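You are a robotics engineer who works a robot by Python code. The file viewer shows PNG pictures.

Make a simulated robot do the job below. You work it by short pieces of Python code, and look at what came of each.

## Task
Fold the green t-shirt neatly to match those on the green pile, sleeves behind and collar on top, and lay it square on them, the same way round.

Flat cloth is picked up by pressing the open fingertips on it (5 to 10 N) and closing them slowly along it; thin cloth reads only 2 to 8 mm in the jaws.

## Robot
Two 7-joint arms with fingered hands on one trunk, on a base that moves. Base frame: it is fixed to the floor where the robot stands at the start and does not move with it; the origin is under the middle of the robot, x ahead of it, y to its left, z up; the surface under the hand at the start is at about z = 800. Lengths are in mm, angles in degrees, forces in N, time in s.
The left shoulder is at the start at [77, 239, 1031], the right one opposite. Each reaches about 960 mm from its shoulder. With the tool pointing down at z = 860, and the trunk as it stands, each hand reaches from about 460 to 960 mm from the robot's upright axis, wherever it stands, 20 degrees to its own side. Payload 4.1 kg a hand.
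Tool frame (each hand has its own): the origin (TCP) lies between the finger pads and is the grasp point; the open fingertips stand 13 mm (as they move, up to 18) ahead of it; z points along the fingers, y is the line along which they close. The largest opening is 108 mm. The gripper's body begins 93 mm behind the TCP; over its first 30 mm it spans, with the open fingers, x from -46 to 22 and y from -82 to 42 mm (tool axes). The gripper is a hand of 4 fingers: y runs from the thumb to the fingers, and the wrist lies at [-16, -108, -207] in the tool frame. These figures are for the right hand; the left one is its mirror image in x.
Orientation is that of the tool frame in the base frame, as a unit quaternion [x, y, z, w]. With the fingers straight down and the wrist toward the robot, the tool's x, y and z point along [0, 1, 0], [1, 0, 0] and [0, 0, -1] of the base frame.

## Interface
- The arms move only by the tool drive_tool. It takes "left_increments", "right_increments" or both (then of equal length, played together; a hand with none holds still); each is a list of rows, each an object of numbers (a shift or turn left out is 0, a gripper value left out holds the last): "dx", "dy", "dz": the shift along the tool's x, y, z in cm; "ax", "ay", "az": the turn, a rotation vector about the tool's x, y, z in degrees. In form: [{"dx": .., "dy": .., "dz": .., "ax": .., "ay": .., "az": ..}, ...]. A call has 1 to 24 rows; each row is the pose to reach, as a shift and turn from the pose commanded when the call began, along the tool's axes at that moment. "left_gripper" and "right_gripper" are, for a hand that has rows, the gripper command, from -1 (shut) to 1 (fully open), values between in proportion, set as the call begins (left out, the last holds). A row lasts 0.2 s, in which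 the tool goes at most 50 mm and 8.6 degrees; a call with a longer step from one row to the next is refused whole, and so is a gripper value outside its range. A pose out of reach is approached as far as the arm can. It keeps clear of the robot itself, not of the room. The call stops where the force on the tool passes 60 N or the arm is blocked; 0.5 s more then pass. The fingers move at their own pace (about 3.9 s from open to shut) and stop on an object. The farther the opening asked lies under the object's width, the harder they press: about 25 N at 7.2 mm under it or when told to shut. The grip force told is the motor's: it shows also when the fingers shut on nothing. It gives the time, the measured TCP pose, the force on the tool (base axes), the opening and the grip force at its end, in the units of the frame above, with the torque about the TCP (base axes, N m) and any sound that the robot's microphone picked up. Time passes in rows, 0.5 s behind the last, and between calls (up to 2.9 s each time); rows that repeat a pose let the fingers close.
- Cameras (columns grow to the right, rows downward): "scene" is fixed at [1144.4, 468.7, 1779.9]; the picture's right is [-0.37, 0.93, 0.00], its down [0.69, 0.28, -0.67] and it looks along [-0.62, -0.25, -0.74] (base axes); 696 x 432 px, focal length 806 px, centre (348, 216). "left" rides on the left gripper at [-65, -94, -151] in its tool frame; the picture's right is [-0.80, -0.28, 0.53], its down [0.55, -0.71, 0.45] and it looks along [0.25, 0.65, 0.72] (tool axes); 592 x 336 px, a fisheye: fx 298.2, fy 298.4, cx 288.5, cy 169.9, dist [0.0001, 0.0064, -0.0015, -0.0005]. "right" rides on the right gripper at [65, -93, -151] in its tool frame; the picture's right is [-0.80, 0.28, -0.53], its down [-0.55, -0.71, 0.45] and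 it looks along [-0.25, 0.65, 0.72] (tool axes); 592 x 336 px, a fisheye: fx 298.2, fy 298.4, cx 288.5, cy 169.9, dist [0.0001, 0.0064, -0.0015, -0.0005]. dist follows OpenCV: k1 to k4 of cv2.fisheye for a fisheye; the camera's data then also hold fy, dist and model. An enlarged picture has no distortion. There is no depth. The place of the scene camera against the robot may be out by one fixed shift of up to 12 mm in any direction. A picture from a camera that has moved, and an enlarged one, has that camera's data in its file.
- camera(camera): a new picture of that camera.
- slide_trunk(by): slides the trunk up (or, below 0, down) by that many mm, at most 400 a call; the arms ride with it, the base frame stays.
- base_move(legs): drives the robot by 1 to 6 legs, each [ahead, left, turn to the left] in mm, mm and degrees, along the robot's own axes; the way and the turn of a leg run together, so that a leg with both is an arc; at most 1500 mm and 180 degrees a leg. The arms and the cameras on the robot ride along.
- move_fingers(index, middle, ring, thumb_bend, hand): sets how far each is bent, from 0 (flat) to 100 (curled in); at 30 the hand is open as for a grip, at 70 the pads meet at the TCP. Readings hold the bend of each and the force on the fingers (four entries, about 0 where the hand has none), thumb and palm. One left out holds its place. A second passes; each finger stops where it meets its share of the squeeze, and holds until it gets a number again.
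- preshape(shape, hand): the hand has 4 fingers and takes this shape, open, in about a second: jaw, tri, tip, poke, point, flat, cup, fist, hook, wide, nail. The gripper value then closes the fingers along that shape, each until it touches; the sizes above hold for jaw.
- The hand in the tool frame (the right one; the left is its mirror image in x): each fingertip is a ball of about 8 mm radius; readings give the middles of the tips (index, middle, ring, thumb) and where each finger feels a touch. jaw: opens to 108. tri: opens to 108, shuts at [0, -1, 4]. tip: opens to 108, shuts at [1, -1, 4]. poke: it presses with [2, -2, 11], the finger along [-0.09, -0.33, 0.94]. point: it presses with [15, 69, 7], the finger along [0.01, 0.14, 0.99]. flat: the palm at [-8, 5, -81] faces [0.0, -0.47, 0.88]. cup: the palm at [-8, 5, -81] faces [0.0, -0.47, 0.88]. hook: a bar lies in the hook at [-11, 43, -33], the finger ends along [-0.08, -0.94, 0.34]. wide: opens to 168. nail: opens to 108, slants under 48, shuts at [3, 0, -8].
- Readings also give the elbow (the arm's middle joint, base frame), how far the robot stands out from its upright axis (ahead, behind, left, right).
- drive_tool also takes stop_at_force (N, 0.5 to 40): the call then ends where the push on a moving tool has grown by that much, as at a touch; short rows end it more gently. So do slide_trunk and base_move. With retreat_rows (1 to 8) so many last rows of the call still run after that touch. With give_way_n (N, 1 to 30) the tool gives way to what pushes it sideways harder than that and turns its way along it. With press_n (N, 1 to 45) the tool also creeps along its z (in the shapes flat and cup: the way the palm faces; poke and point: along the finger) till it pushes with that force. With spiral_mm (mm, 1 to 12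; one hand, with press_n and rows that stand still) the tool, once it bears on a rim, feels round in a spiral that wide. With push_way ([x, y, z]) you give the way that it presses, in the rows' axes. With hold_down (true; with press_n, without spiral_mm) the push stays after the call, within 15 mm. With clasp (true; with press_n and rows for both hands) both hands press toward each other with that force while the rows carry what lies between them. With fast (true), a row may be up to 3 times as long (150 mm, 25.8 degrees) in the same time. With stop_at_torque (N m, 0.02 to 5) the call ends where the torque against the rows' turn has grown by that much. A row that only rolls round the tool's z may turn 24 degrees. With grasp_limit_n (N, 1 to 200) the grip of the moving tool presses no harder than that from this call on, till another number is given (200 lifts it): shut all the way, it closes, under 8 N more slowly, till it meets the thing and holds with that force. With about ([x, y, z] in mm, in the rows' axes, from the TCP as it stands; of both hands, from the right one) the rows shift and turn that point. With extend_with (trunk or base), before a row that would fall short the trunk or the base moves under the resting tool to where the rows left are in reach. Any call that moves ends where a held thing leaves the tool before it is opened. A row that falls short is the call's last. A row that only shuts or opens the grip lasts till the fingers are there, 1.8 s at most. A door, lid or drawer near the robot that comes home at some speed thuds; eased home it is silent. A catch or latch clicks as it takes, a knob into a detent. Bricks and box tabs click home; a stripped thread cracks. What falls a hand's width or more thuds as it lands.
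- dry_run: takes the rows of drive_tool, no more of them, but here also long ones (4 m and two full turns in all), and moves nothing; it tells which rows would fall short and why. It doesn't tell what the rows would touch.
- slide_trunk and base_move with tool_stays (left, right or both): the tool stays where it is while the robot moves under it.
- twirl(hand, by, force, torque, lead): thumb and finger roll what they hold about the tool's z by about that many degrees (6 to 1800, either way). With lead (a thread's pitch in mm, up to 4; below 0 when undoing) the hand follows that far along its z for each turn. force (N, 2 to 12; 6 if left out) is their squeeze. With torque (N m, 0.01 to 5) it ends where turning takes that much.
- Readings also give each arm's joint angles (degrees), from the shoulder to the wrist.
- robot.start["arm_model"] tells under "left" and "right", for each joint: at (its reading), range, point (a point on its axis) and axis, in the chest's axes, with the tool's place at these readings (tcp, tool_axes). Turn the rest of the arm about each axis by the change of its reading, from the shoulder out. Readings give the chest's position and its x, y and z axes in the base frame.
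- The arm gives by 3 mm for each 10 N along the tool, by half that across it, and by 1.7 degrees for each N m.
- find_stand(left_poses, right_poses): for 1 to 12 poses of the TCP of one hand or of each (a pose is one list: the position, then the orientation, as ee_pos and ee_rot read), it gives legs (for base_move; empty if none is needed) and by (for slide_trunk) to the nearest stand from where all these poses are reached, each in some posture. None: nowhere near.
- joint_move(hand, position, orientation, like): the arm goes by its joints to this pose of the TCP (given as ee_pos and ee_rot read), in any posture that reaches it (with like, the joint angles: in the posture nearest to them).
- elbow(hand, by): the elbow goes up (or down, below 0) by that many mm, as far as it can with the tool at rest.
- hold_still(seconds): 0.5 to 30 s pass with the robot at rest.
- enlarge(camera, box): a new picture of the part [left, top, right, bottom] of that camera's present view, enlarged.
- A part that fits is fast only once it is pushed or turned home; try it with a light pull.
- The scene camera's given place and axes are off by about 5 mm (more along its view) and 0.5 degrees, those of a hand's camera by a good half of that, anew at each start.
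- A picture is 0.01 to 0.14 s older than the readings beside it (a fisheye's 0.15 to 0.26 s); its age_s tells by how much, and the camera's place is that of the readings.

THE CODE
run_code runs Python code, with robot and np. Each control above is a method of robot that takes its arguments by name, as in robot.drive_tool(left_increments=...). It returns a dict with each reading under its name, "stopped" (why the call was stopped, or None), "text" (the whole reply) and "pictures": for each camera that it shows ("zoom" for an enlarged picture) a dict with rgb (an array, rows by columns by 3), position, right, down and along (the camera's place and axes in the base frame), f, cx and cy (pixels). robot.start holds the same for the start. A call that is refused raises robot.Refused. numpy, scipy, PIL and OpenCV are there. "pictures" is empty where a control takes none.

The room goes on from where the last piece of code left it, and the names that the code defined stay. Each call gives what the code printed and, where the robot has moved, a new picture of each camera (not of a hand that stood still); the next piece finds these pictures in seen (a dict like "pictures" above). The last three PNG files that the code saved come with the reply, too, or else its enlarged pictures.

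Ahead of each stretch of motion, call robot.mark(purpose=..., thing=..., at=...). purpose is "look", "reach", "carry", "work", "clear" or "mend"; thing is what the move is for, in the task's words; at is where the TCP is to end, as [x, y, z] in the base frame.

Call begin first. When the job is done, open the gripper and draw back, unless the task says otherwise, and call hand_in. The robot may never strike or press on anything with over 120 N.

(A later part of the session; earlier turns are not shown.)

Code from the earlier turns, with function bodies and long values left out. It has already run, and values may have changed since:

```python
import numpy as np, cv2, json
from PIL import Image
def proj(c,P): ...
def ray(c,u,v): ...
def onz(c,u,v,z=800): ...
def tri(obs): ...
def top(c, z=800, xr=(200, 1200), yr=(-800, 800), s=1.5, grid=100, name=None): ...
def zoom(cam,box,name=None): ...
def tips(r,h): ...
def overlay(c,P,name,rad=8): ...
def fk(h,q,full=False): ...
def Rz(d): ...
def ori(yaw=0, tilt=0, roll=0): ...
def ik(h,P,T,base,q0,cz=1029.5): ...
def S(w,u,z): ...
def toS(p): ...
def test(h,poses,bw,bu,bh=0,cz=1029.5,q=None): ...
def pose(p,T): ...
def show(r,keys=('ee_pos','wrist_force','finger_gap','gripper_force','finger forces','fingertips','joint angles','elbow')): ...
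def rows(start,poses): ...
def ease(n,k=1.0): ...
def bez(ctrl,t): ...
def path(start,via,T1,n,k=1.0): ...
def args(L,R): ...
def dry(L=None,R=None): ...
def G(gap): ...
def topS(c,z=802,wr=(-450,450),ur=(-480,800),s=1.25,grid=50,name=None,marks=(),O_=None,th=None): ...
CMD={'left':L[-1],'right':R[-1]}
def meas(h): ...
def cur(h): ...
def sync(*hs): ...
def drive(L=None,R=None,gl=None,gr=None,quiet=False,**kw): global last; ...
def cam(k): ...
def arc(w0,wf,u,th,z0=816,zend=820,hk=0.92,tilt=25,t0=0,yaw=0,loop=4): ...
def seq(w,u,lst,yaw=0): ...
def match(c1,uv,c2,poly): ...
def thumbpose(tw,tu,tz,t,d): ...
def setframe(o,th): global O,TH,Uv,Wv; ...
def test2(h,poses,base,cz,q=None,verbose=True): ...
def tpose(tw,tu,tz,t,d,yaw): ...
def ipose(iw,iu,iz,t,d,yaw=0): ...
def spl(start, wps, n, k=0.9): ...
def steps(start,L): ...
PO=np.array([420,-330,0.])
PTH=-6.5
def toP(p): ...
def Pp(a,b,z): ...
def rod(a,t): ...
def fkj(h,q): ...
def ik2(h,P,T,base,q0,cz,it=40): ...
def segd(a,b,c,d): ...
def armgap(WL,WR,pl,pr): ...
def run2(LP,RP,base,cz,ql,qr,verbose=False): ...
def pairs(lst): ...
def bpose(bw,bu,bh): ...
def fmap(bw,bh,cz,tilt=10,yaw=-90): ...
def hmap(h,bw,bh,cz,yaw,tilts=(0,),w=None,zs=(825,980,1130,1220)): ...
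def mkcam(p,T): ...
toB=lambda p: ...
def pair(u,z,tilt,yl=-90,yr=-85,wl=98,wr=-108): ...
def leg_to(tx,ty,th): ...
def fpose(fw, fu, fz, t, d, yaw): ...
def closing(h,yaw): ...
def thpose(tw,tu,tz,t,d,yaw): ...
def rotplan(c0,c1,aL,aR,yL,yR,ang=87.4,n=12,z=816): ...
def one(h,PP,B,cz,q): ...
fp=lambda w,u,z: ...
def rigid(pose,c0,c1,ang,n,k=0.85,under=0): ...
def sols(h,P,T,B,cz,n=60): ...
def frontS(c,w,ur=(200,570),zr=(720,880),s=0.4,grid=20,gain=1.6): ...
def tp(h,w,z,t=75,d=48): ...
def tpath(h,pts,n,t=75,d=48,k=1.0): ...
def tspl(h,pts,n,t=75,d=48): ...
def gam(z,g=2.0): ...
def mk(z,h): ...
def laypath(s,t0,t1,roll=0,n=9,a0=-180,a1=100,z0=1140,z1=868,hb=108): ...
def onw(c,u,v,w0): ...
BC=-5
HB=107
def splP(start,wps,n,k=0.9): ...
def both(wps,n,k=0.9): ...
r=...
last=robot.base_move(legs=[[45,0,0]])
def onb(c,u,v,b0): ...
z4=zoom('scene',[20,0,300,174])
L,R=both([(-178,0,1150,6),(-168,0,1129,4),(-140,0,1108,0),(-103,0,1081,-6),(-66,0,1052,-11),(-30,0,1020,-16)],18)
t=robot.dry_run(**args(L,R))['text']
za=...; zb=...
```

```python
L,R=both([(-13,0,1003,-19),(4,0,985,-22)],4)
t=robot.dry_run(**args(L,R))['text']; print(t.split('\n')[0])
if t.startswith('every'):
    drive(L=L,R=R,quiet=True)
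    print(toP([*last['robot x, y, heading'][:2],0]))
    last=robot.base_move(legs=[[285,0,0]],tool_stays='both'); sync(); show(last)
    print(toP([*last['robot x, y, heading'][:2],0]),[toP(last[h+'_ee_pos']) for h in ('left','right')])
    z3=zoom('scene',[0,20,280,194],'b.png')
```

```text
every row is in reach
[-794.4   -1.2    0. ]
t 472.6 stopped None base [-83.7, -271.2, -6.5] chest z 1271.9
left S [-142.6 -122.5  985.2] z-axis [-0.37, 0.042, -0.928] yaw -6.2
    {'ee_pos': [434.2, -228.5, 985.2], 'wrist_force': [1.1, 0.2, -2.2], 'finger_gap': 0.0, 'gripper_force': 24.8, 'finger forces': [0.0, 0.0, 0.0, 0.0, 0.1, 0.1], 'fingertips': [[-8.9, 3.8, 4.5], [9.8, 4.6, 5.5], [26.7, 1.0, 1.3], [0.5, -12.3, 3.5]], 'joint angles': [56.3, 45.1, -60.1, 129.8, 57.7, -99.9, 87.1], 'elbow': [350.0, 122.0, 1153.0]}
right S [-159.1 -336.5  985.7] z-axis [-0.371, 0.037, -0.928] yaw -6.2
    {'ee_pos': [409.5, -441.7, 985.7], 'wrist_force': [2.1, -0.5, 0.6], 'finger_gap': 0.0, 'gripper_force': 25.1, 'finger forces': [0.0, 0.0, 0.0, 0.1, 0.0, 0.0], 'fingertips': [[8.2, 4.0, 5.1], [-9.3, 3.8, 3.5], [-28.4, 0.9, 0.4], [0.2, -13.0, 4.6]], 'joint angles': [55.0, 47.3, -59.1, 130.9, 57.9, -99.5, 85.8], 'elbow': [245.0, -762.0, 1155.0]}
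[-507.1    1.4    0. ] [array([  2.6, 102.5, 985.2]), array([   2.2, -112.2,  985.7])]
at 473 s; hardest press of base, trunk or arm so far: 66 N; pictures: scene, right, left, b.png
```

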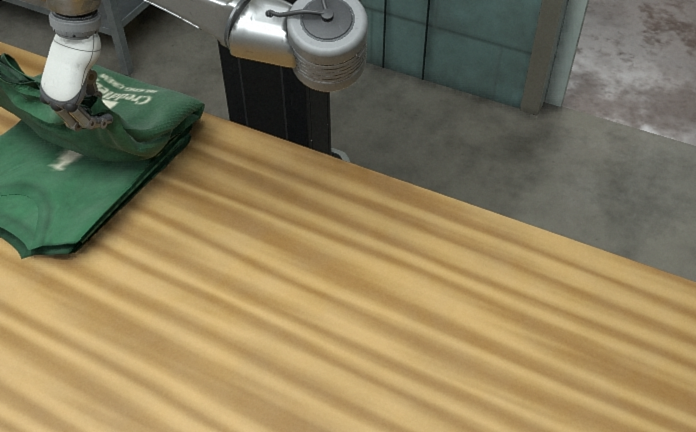

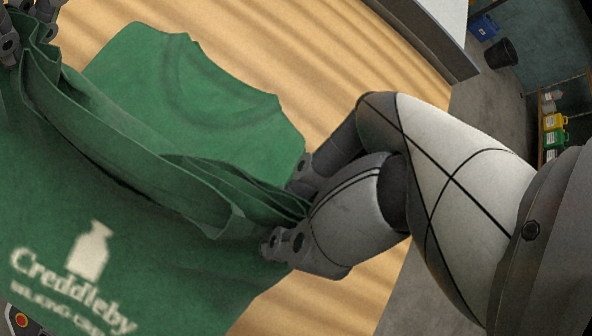

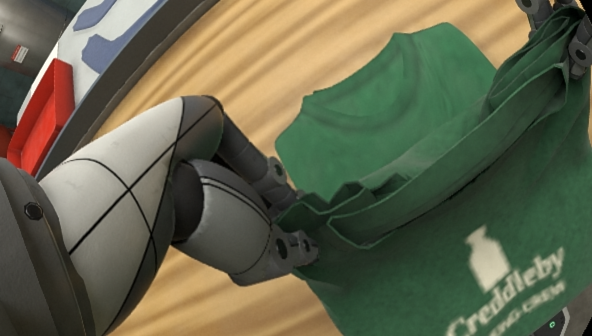

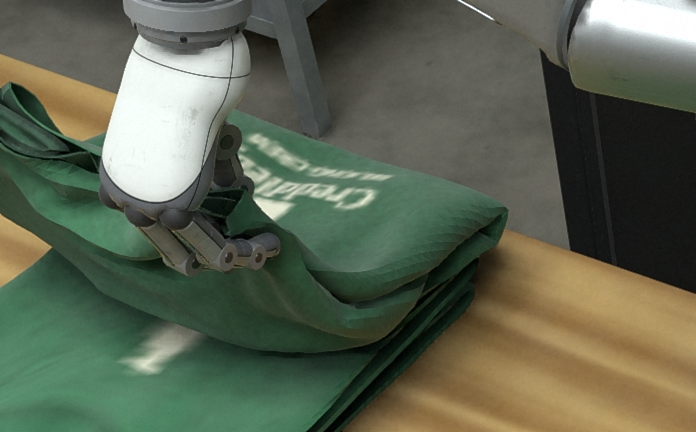

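```python
L,R=both([(28,0,951,-27),(51,0,917,-32),(72,0,891,-37),(94,0,880,-40)],12)
t=robot.dry_run(**args(L,R))['text']; print(t.split('\n')[0])
if t.startswith('every'):
    robot.mark(purpose='carry',thing='green t-shirt',at=[float(x) for x in Pp(113,BC+HB,874)])
    drive(L=L,R=R)
    z3=zoom('scene',[0,60,230,270],'b.png')
    cl=cam('left'); cr=cam('right'); cs=cam('scene')
    topS(cs,z=858,wr=(-260,220),ur=(-220,220),s=0.6,grid=20,name='c.png',O_=PO,th=PTH)
```

```text
every row is in reach
t 475.5 stopped None base [-83.7, -271.2, -6.5] chest z 1271.9
left S [ -51.4 -130.   880.3] z-axis [-0.635, 0.072, -0.769] yaw -6.3
    {'ee_pos': [525.0, -239.5, 880.3], 'wrist_force': [0.1, 1.5, -3.0], 'finger_gap': 0.0, 'gripper_force': 24.7, 'finger forces': [0.0, 0.0, 0.0, 0.0, 0.0, 0.0], 'fingertips': [[-8.9, 3.8, 4.5], [9.8, 4.6, 5.5], [26.7, 1.0, 1.3], [0.5, -12.3, 3.5]], 'joint angles': [58.0, 33.4, -62.6, 90.6, 68.3, -91.2, 63.6], 'elbow': [368.0, 49.0, 1127.0]}
right S [ -67.6 -342.9  879.9] z-axis [-0.638, 0.064, -0.767] yaw -6.2
    {'ee_pos': [500.7, -451.6, 879.9], 'wrist_force': [1.2, -1.0, 0.4], 'finger_gap': 0.0, 'gripper_force': 25.1, 'finger forces': [0.0, 0.1, 0.1, 0.1, 0.1, 0.0], 'fingertips': [[8.2, 4.0, 5.1], [-9.3, 3.8, 3.5], [-28.4, 0.9, 0.4], [0.1, -13.7, 4.0]], 'joint angles': [57.1, 35.2, -62.0, 91.6, 68.5, -91.4, 62.5], 'elbow': [282.0, -694.0, 1127.0]}
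at 478 s; hardest press of base, trunk or arm so far: 66 N; pictures: scene, right, left, b.png, c.png
```

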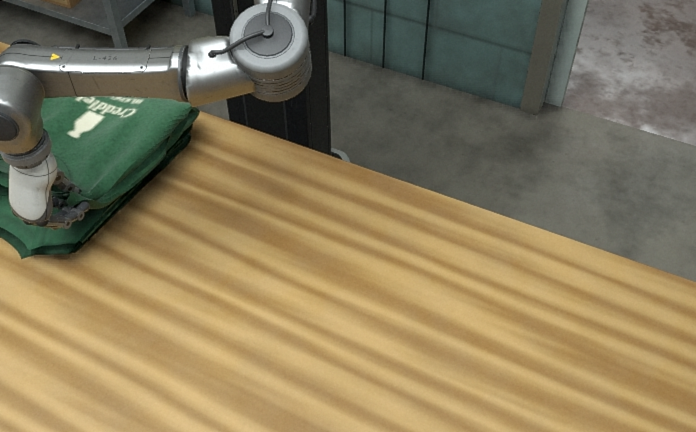

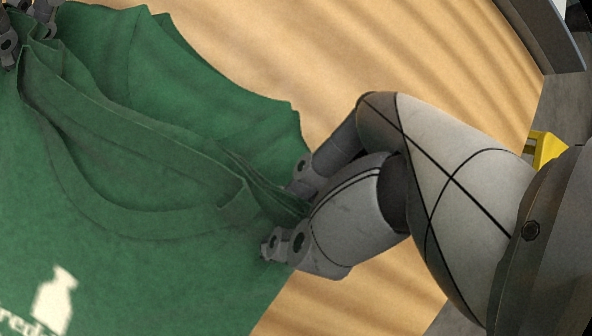

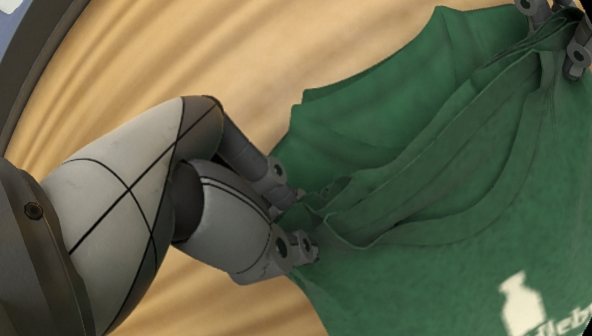

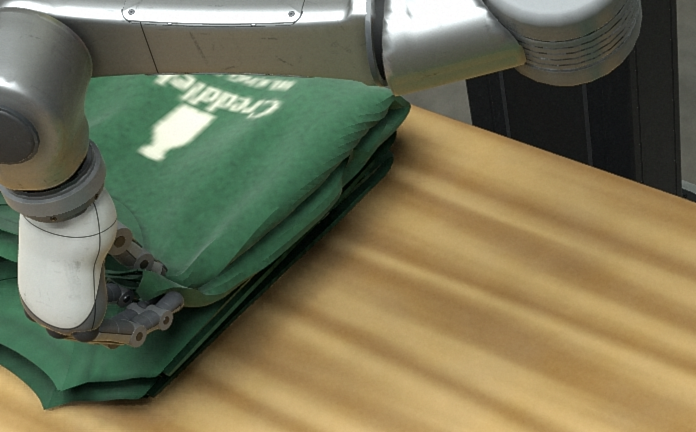

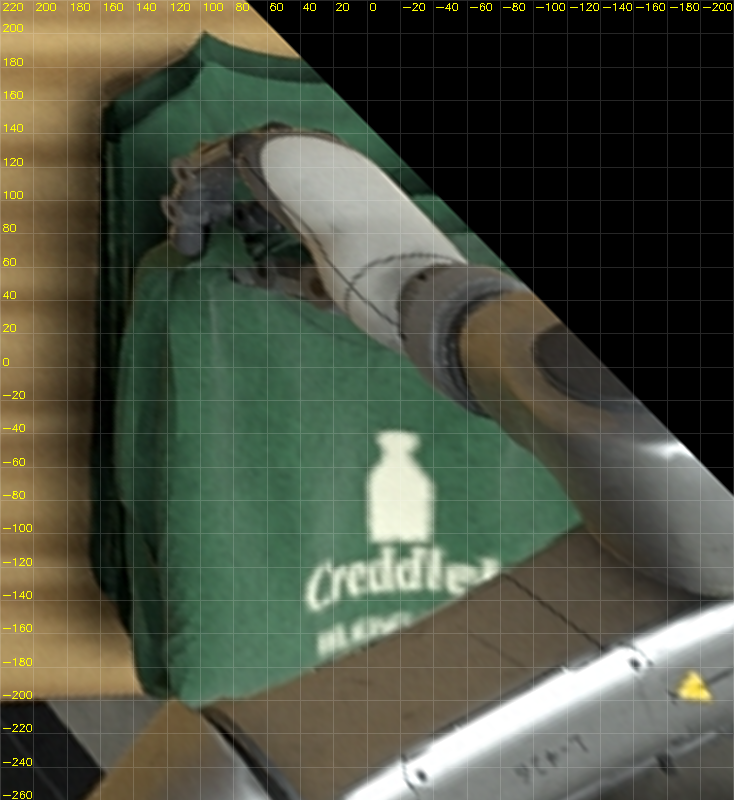

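```python
a=topS(cl,z=860,wr=(-120,220),ur=(-200,200),s=0.65,grid=20,O_=PO,th=PTH); b=topS(cr,z=860,wr=(-120,220),ur=(-200,200),s=0.65,grid=20,O_=PO,th=PTH)
Image.fromarray(np.hstack([a,b])).save('a.png')
print(toP(cl['position']),toP(cr['position']))
za=zoom('left',[256,0,592,336]); zb=zoom('right',[0,0,336,336])
Image.fromarray(np.hstack([gam(za,1.4),gam(zb,1.4)])).save('b.png')
z3=zoom('scene',[100,80,220,200],'c.png')
for n,obs in [('churn top L',[(cl,501,281),(cr,57,266),(cs,69,132)]),('churn top R',[(cl,524,269),(cr,77,280)])]:
    p,e=tri(obs); print(n,toP(p),e)
```

```text
[ 119.5   38.  1055.4] [ 117.7  -45.6 1055.1]
churn top L [-16.9   2.6 885.4] [array([2.5, 2.9]), array([-2.5,  3.8]), array([-1.2,  3.5])]
churn top R [-14.2 -14.6 885.9] [array([-1.2, -2.2]), array([-1.4,  2.1])]
at 480 s; hardest press of base, trunk or arm so far: 66 N; pictures: a.png, b.png, c.png
```

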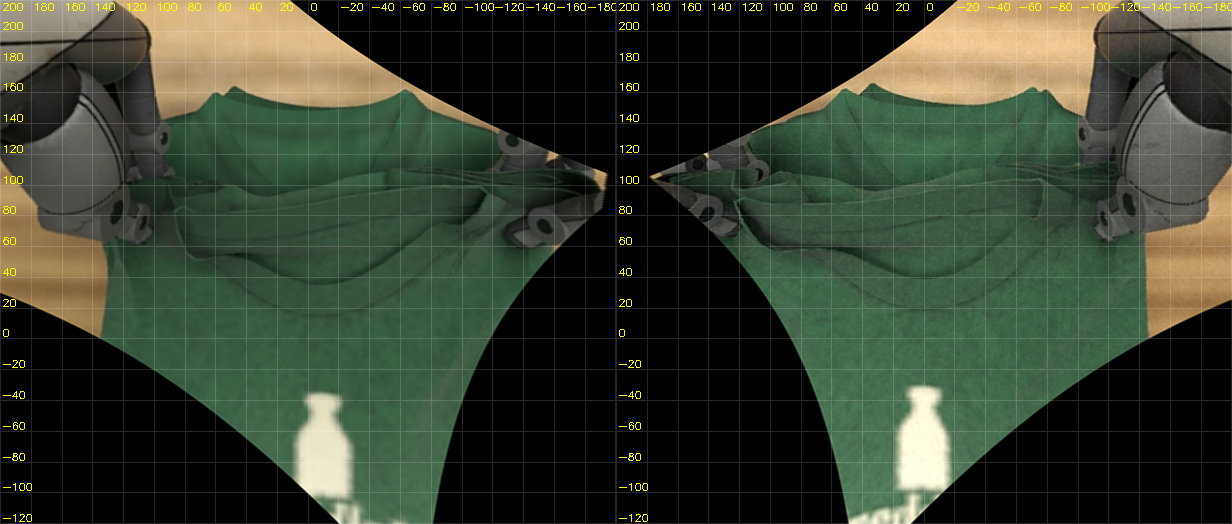

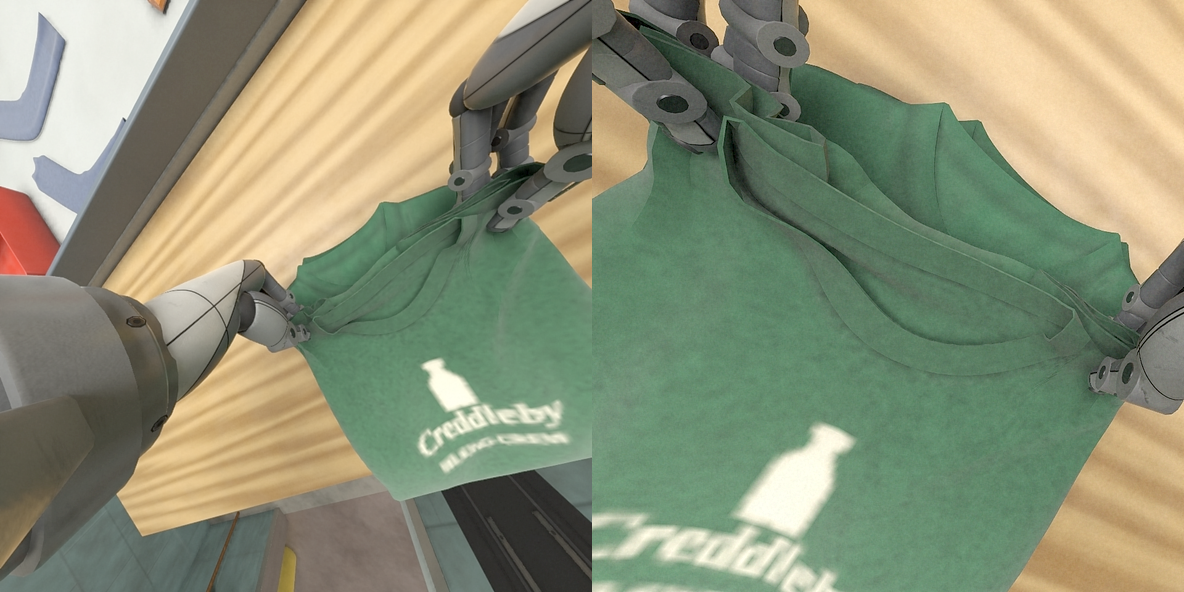

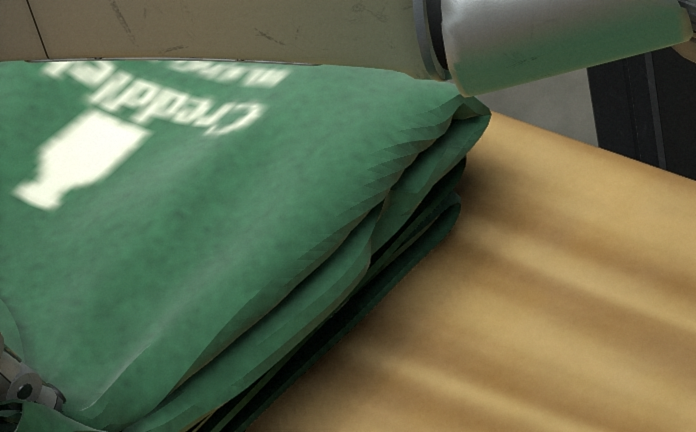

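```python
def nose(name):
    za=zoom('left',[400,150,592,336]); zb=zoom('right',[0,150,192,336])
    a=topS(za,z=858,wr=(-260,0),ur=(-200,200),s=0.65,grid=20,O_=PO,th=PTH); b=topS(zb,z=858,wr=(-260,0),ur=(-200,200),s=0.65,grid=20,O_=PO,th=PTH)
    return np.hstack([a,b])
n0=nose('x')
L,R=both([(106,0,878,-41),(118,0,876,-42)],5)
drive(L=L,R=R,quiet=True); print(last['stopped'],last['left_wrist_force'],last['right_wrist_force'],[toP(last[h+'_ee_pos']) for h in ('left','right')])
n1=nose('x'); Image.fromarray(np.vstack([n0,n1])).save('a.png')
z3=zoom('scene',[0,80,220,270],'c.png')
```

```text
None [0.8, 2.0, -1.7] [-0.8, -1.1, 1.1] [array([117.9, 101.9, 875.8]), array([ 117.7, -111.7,  875.7])]
at 484 s; hardest press of base, trunk or arm so far: 66 N; pictures: scene, right, left, a.png, c.png
```

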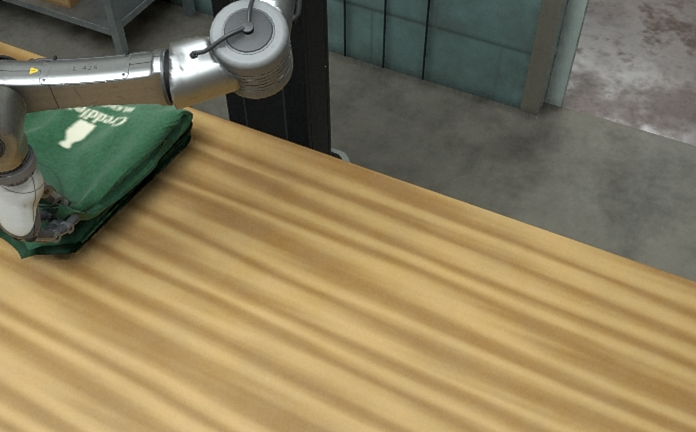

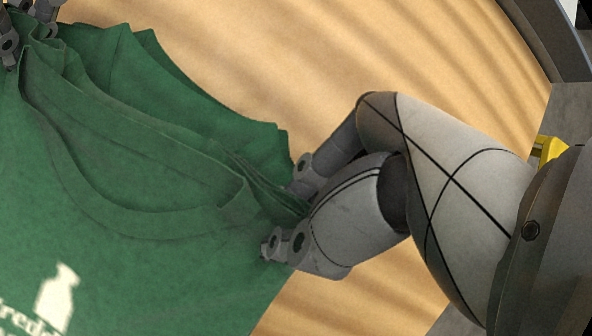

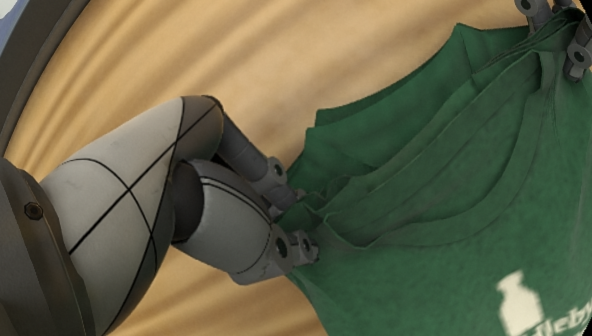

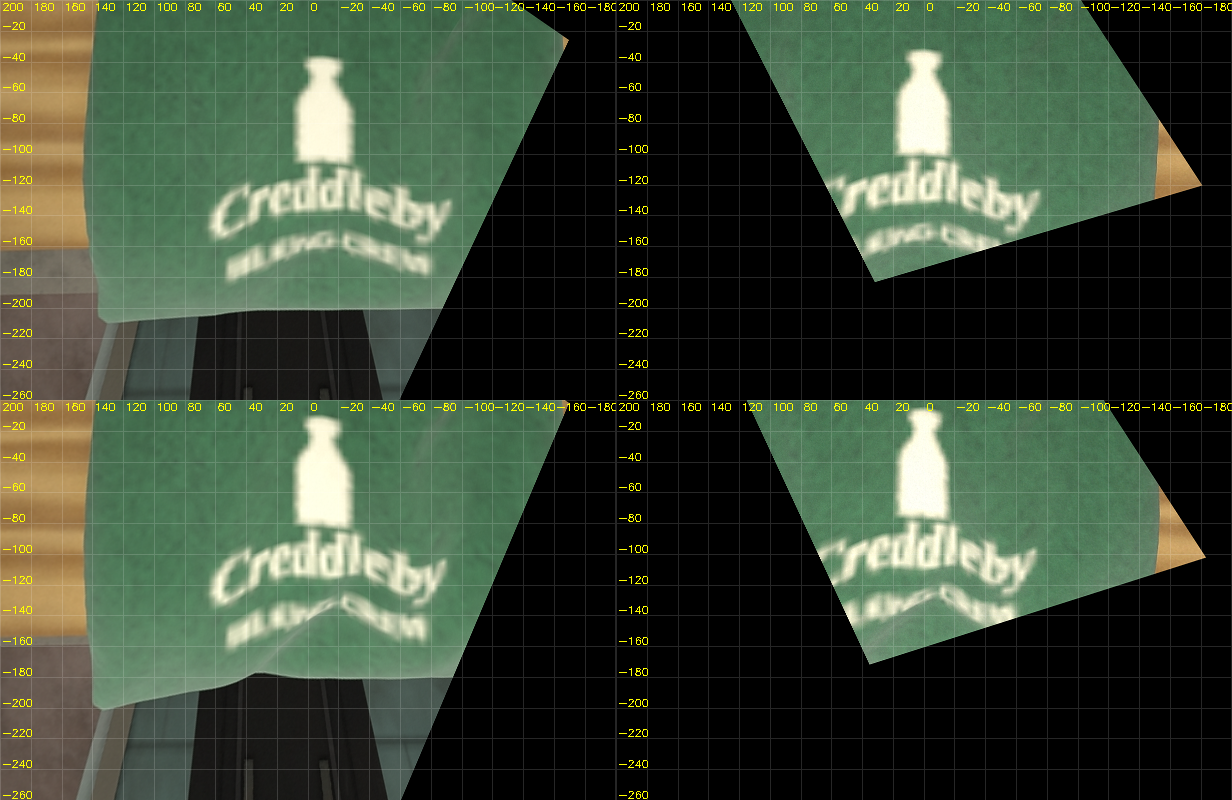

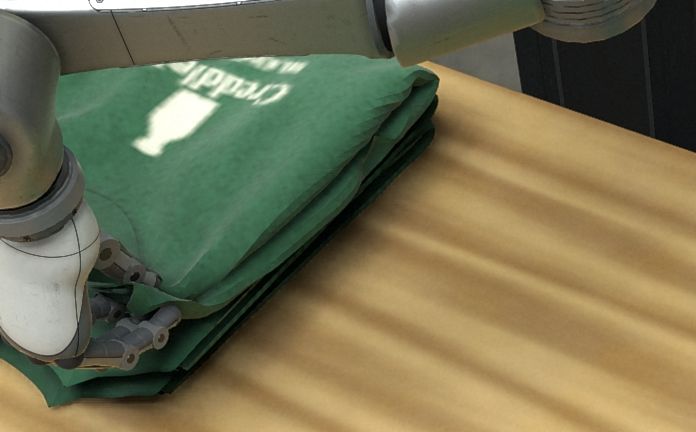

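```python
import inspect
print(toP(cur('left')[0]), toP(cur('right')[0]))
```

```text
[118. 102. 876.] [ 118. -112.  876.]
at 484 s; hardest press of base, trunk or arm so far: 66 N; pictures: none, as the robot has not moved
```

```python
c=cam('scene'); Image.fromarray(c['rgb']).resize((1392,864),Image.LANCZOS).save('s.png')
uv=proj(c,np.array([Pp(a,b,840) for a in (-220,220) for b in (-190,190)])); print(uv)
box=[int(uv[:,0].min()),max(0,int(uv[:,1].min())-20),int(uv[:,0].max()),int(uv[:,1].max())]
print(box)
z=zoom('scene',box,'z.png')
l=cam('left'); r=cam('right')
Image.fromarray(np.vstack([l['rgb'],r['rgb']])).resize((1184,1344),Image.LANCZOS).save('h.png')
print(toP(tips(last,'left')) if False else [np.round(toP(p)) for p in tips(last,'left')])
print(last['text'])
```

```text
[[  68.9   57.4]
 [ 235.1  120.3]
 [-119.8  206.5]
 [  64.   299. ]]
[-119, 37, 235, 299]
Traceback (most recent call last):
  File "code186", line 5, in <module>
    z=zoom('scene',box,'z.png')
  File "code3", line 3, in zoom
    z=robot.enlarge(camera=cam,box=box)['pictures']['zoom']
      ~~~~~~~~~~~~~^^^^^^^^^^^^^^^^^^^^
Refused: -119 is not a number from 0 to 696
at 488 s; hardest press of base, trunk or arm so far: 66 N; pictures: s.png
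```

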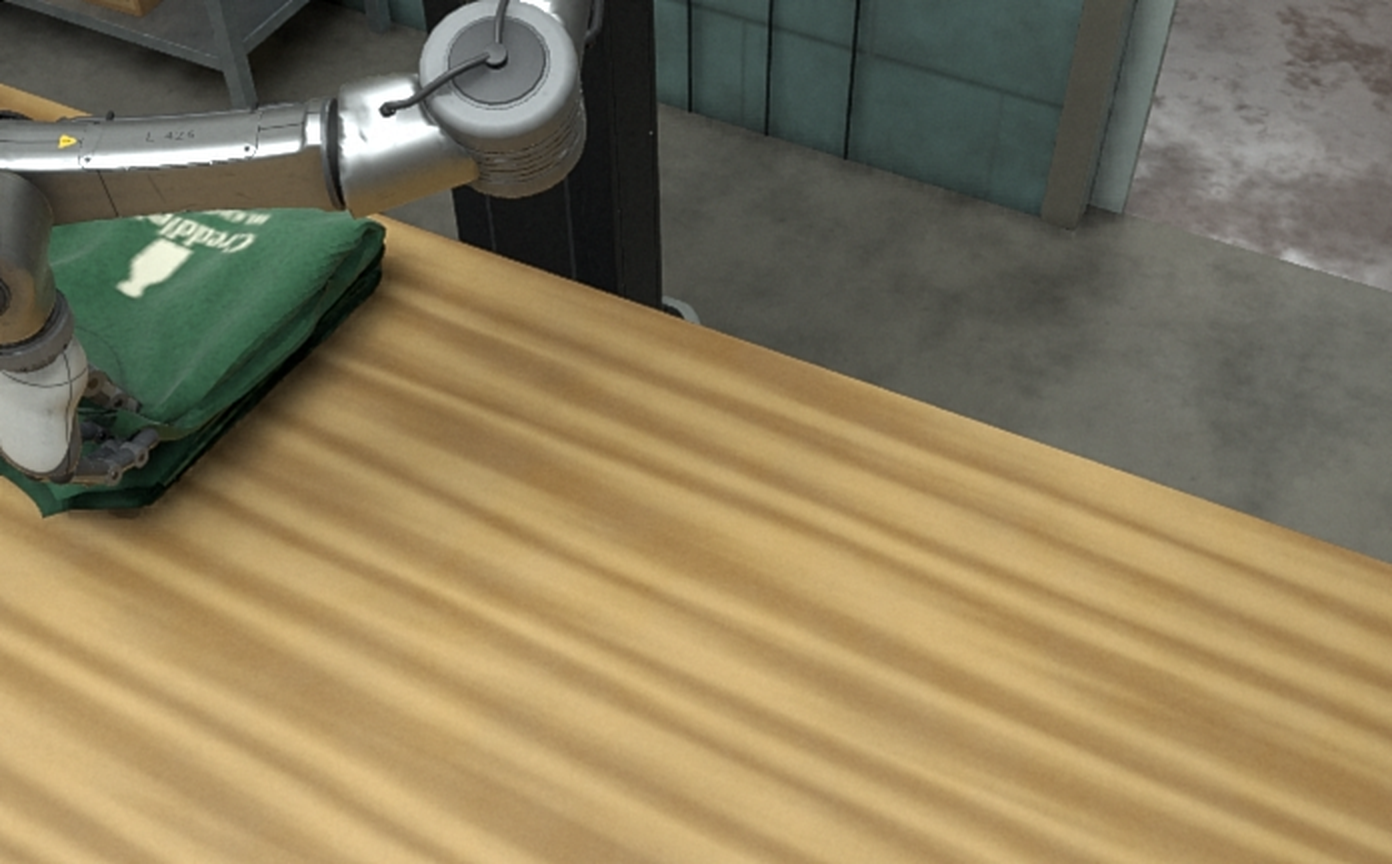

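```python
z=zoom('scene',[0,90,220,280],'z.png')
l=cam('left'); r=cam('right')
Image.fromarray(np.vstack([l['rgb'],r['rgb']])).resize((1184,1344),Image.LANCZOS).save('h.png')
for h in ('left','right'):
    print([np.round(toP(p)) for p in tips(last,h)])
print(last['text'])
```

```text
[array([118.,  93., 870.]), array([119., 112., 868.]), array([118., 129., 874.]), array([106., 103., 881.])]
[array([ 117., -103.,  869.]), array([ 118., -121.,  871.]), array([ 118., -140.,  875.]), array([ 105., -112.,  882.])]
t: 482.2
left_ee_pos: [548.7, -242.1, 875.8]
left_ee_rot: [0.694, 0.623, -0.24, -0.267]
left_wrist_force: [0.8, 2.0, -1.7]
left_moment: [-0.37, 0.3, 0.11]
left_finger_gap: 0.0
left_gripper_force: 25.2
left_shape: jaw
left_bend: [69.0, 70.0, 71.0, 69.0]
left_finger forces: [0.0, 0.0, 0.0, 0.0, 0.0, 0.1]
left_fingertips: [[-8.9, 3.8, 4.5], [10.1, 6.3, 5.2], [26.7, 1.0, 1.3], [0.9, -12.2, 4.3]]
left_joint angles: [60.1, 30.3, -62.4, 81.3, 70.8, -90.9, 58.2]
left_elbow: [376.0, 25.0, 1132.0]
right_ee_pos: [524.3, -454.3, 875.7]
right_ee_rot: [0.694, 0.623, -0.24, -0.268]
right_wrist_force: [-0.8, -1.1, 1.1]
right_moment: [-0.09, 0.02, -0.12]
right_finger_gap: 0.0
right_gripper_force: 24.8
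right_shape: jaw
right_bend: [70.0, 71.0, 72.0, 68.0]
right_finger forces: [0.0, 0.1, 0.1, 0.0, 0.0, 0.2]
right_fingertips: [[8.2, 4.0, 5.1], [-9.3, 3.8, 3.5], [-28.4, 0.9, 0.4], [0.1, -13.7, 4.0]]
right_joint angles: [59.3, 32.2, -61.9, 82.6, 70.8, -91.1, 57.2]
right_elbow: [295.0, -673.0, 1132.0]
left joints allow a turn about the tool's z of: [80.0, -40.0]
right joints allow a turn about the tool's z of: [40.0, -80.0]
trunk travel left (down, up): [-779.0, 161.0]
robot x, y, heading: [-83.7, -271.2, -6.5]
stands out: [740.0, 290.0, 420.0, 440.0]
chest position: [-77.6, -272.8, 1271.9]
chest axes: [[0.9942, -0.1074, -0.005], [0.1074, 0.9942, 0.0], [0.005, -0.0005, 1.0]]
hardest press of base, trunk or arm so far: 66 N
stops so far: 1
at 493 s; hardest press of base, trunk or arm so far: 66 N; pictures: z.png, h.png
```

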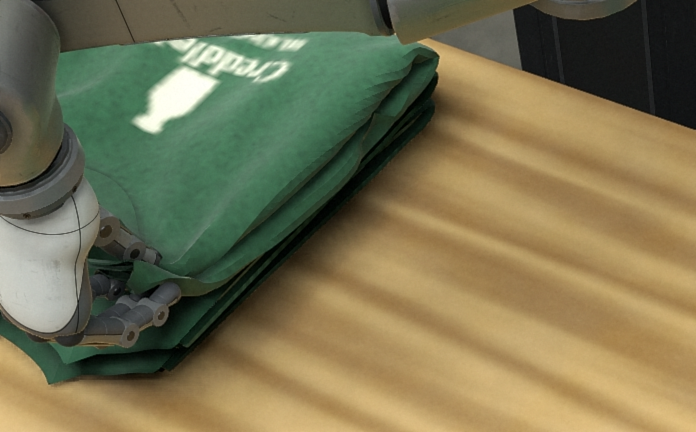

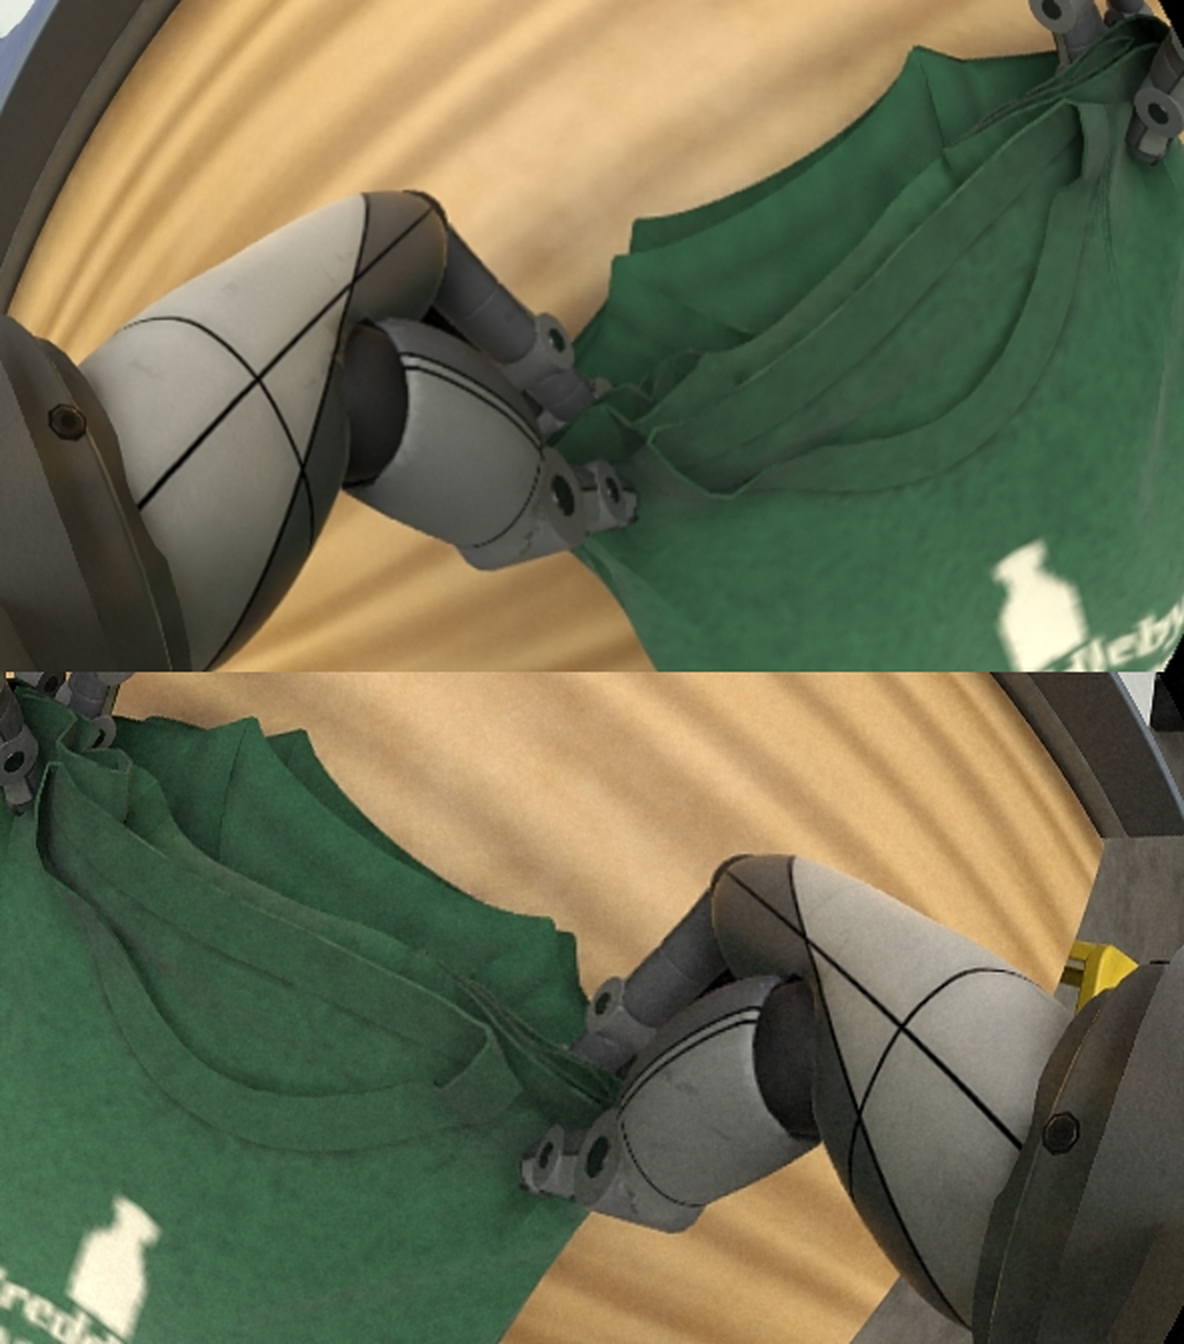

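```python
L0,R0_=both([(118,0,868,-42)],5)
sv=dict(CMD)
CMD['left']=L0[-1]; CMD['right']=R0_[-1]
L1,R1=both([(150,0,867,-43),(188,0,872,-45)],10)
CMD.update(sv)
L=L0+L1; R=R0_+R1
print(robot.dry_run(**args(L,R))['text'])
robot.mark(purpose='clear',thing='green t-shirt',at=[float(x) for x in L[-1][0]])
drive(L,R,G(26),G(26))
z=zoom('scene',[0,90,220,280],'z.png')
l=cam('left'); r=cam('right')
Image.fromarray(np.vstack([l['rgb'],r['rgb']])).resize((1184,1344),Image.LANCZOS).save('h.png')
for h in ('left','right'):
    print([np.round(toP(p)) for p in tips(last,h)])
```

```text
every row is in reach
left fingertips at the last pose, as now bent (base frame): [[617.0, -258.0, 865.0], [621.0, -240.0, 864.0], [622.0, -223.0, 870.0], [608.0, -248.0, 877.0]]
right fingertips at the last pose, as now bent (base frame): [[594.0, -454.0, 866.0], [593.0, -472.0, 866.0], [592.0, -490.0, 871.0], [581.0, -461.0, 879.0]]
t 498.0 stopped None base [-83.7, -271.2, -6.5] chest z 1271.9
left S [  42.5 -136.7  871.6] z-axis [-0.705, 0.078, -0.705] yaw -6.3
    {'ee_pos': [618.6, -249.8, 871.6], 'wrist_force': [1.2, 1.2, -3.2], 'finger_gap': 27.7, 'gripper_force': 0.2, 'finger forces': [0.1, 0.0, 0.0, 0.0, 0.0, 0.0], 'fingertips': [[-8.1, 21.4, 4.0], [10.8, 20.6, 4.4], [27.1, 21.5, -0.2], [0.9, -21.2, 3.8]], 'joint angles': [68.3, 18.5, -62.8, 48.9, 74.3, -88.7, 40.1], 'elbow': [393.0, -68.0, 1157.0]}
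right S [  26.6 -349.7  872.1] z-axis [-0.7, 0.077, -0.71] yaw -6.2
    {'ee_pos': [594.5, -462.0, 872.1], 'wrist_force': [1.3, -1.2, -0.2], 'finger_gap': 27.4, 'gripper_force': 0.0, 'finger forces': [0.0, 0.0, 0.0, 0.0, 0.0, 0.0], 'fingertips': [[7.1, 20.5, 4.0], [-9.7, 21.3, 4.1], [-27.9, 20.9, -0.5], [-1.0, -22.2, 2.4]], 'joint angles': [67.1, 21.1, -62.2, 51.9, 74.0, -89.0, 40.4], 'elbow': [333.0, -592.0, 1155.1]}
[array([201.,  94., 854.]), array([200., 113., 854.]), array([203., 129., 857.]), array([171., 103., 884.])]
[array([ 200., -104.,  855.]), array([ 201., -121.,  854.]), array([ 204., -139.,  858.]), array([ 171., -113.,  886.])]
at 498 s; hardest press of base, trunk or arm so far: 66 N; pictures: scene, right, left, z.png, h.png
```

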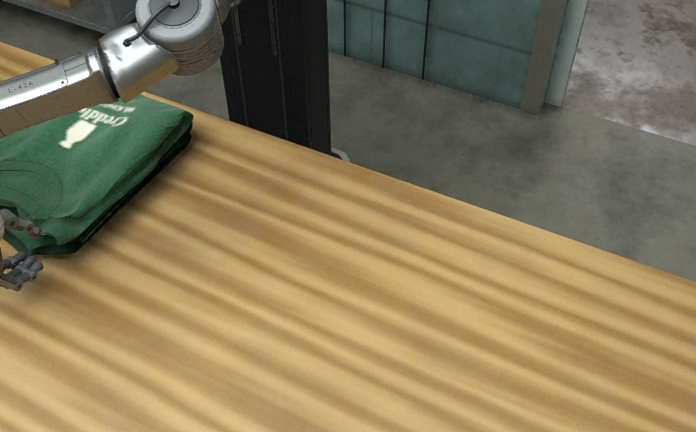

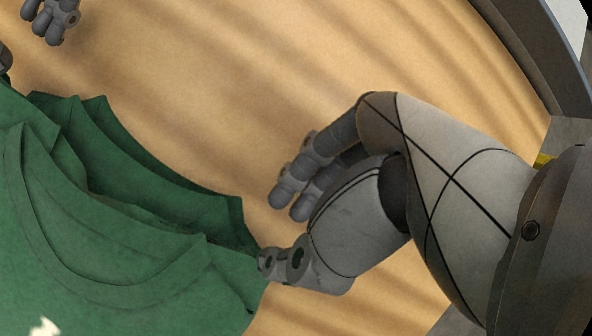

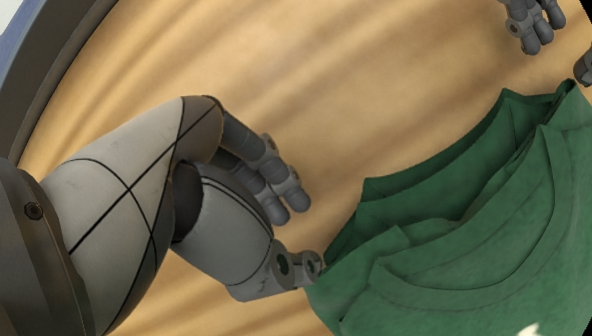

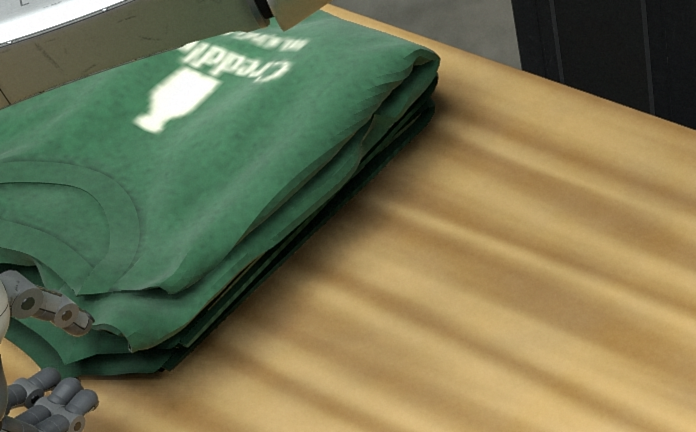

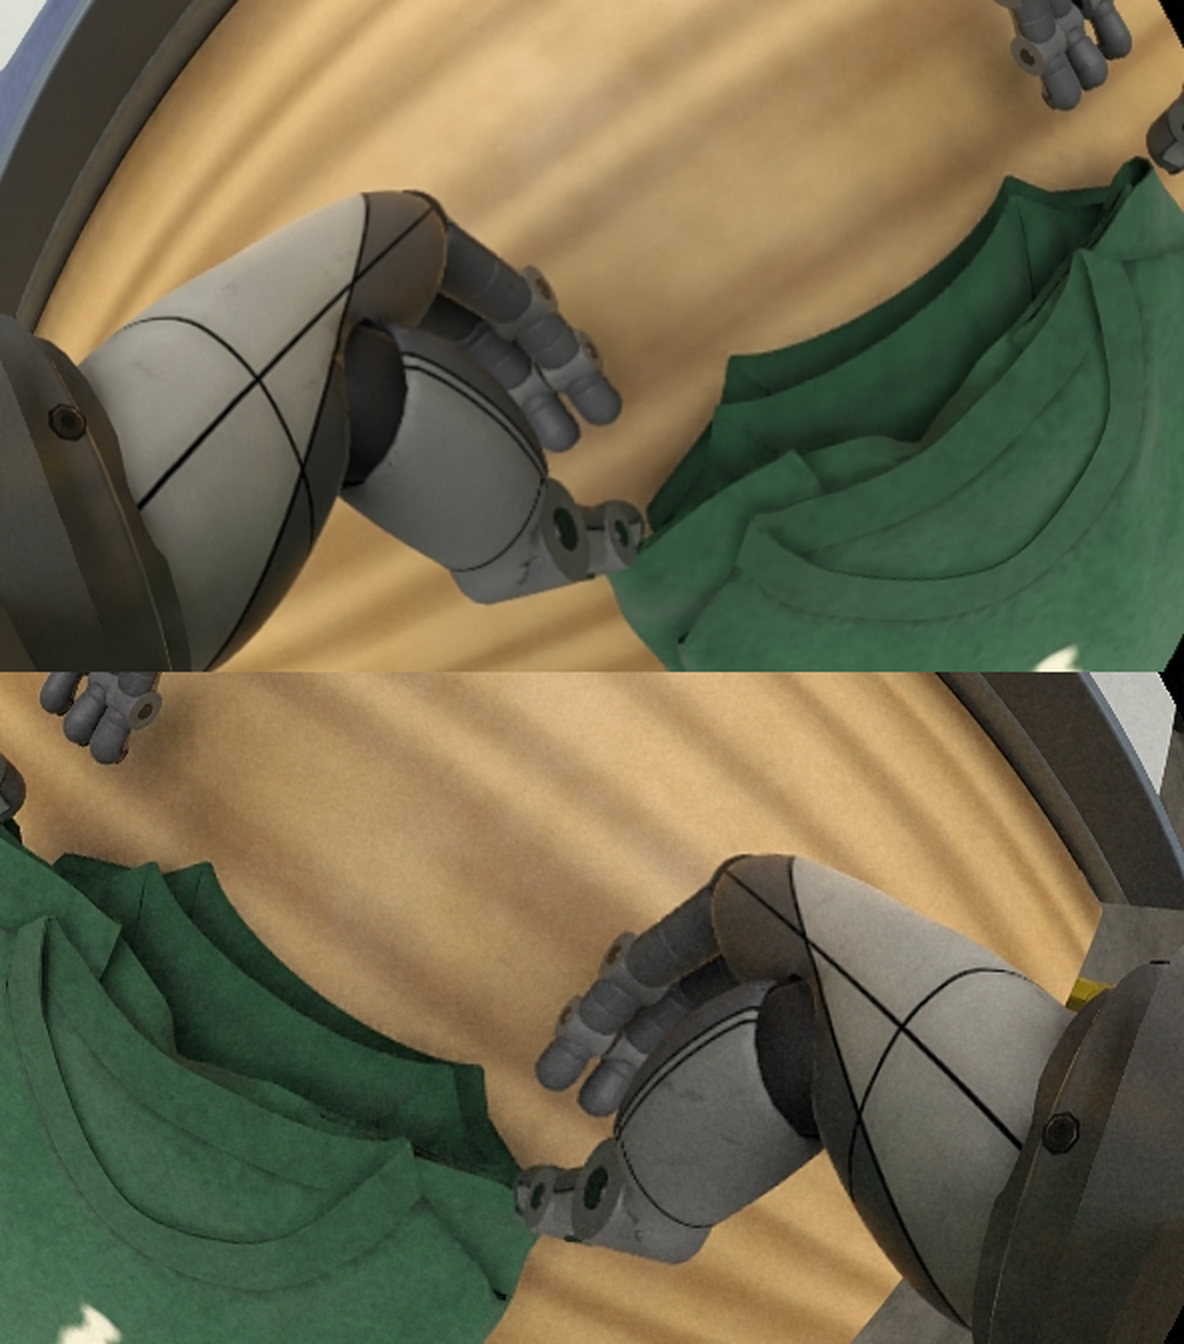

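```python
l1,r1=l,r
pts={'neckL':((760,515),(50,246)),'neckR':((1087,252),(410,468)),'hemL':((797,452),(122,253)),'pileNeckL_top':((718,405),(155,190)),'pileNeckL_bot':((730,356),(210,190)),'pileNeckR':((1008,178),(483,394)),'collar front':((1040,548),(150,555))}
for k,(a,b) in pts.items():
    try:
        res=tri([l1,r1],[np.array(a)/2-0.25,np.array(b)/2-0.25])
    except Exception as e:
        res=None; print(e)
    print(k,res)
```

```text
tri() takes 1 positional argument but 2 were given
neckL None
tri() takes 1 positional argument but 2 were given
neckR None
tri() takes 1 positional argument but 2 were given
hemL None
tri() takes 1 positional argument but 2 were given
pileNeckL_top None
tri() takes 1 positional argument but 2 were given
pileNeckL_bot None
tri() takes 1 positional argument but 2 were given
pileNeckR None
tri() takes 1 positional argument but 2 were given
collar front None
at 498 s; hardest press of base, trunk or arm so far: 66 N; pictures: none, as the robot has not moved
```

```python
for k,(a,b) in pts.items():
    p,e=tri([(l1,*(np.array(a)/2-0.25)),(r1,*(np.array(b)/2-0.25))])
    print(k,np.round(toP(p)),e)
ims=[topS(c_,z=855,wr=(-60,220),ur=(-190,190),s=0.55,grid=20,O_=PO,th=PTH) for c_ in (l1,r1)]
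Image.fromarray(np.vstack(ims)).save('t.png')
c=cam('scene')
topS(c,z=860,wr=(-240,220),ur=(-200,200),s=0.55,grid=50,O_=PO,th=PTH,name='t2.png');
```

```text
neckL [152.  63. 889.] [array([-1.2, -2.5]), array([-1.6,  2. ])]
neckR [157. -70. 878.] [array([-2.4, -4.3]), array([-3. ,  4.1])]
hemL [158.  45. 875.] [array([-2.1, -4.5]), array([-3.1,  3.7])]
pileNeckL_top [174.  61. 843.] [array([-1.3, -2.3]), array([-1.6,  2. ])]
pileNeckL_bot [182.  49. 823.] [array([-1.3, -2.3]), array([-1.6,  2. ])]
pileNeckR [177. -85. 825.] [array([-1.5, -2.7]), array([-1.9,  2.5])]
collar front [ 78. -11. 884.] [array([-1.3, -2.6]), array([-1.6,  2.3])]
at 498 s; hardest press of base, trunk or arm so far: 66 N; pictures: t.png, t2.png
```

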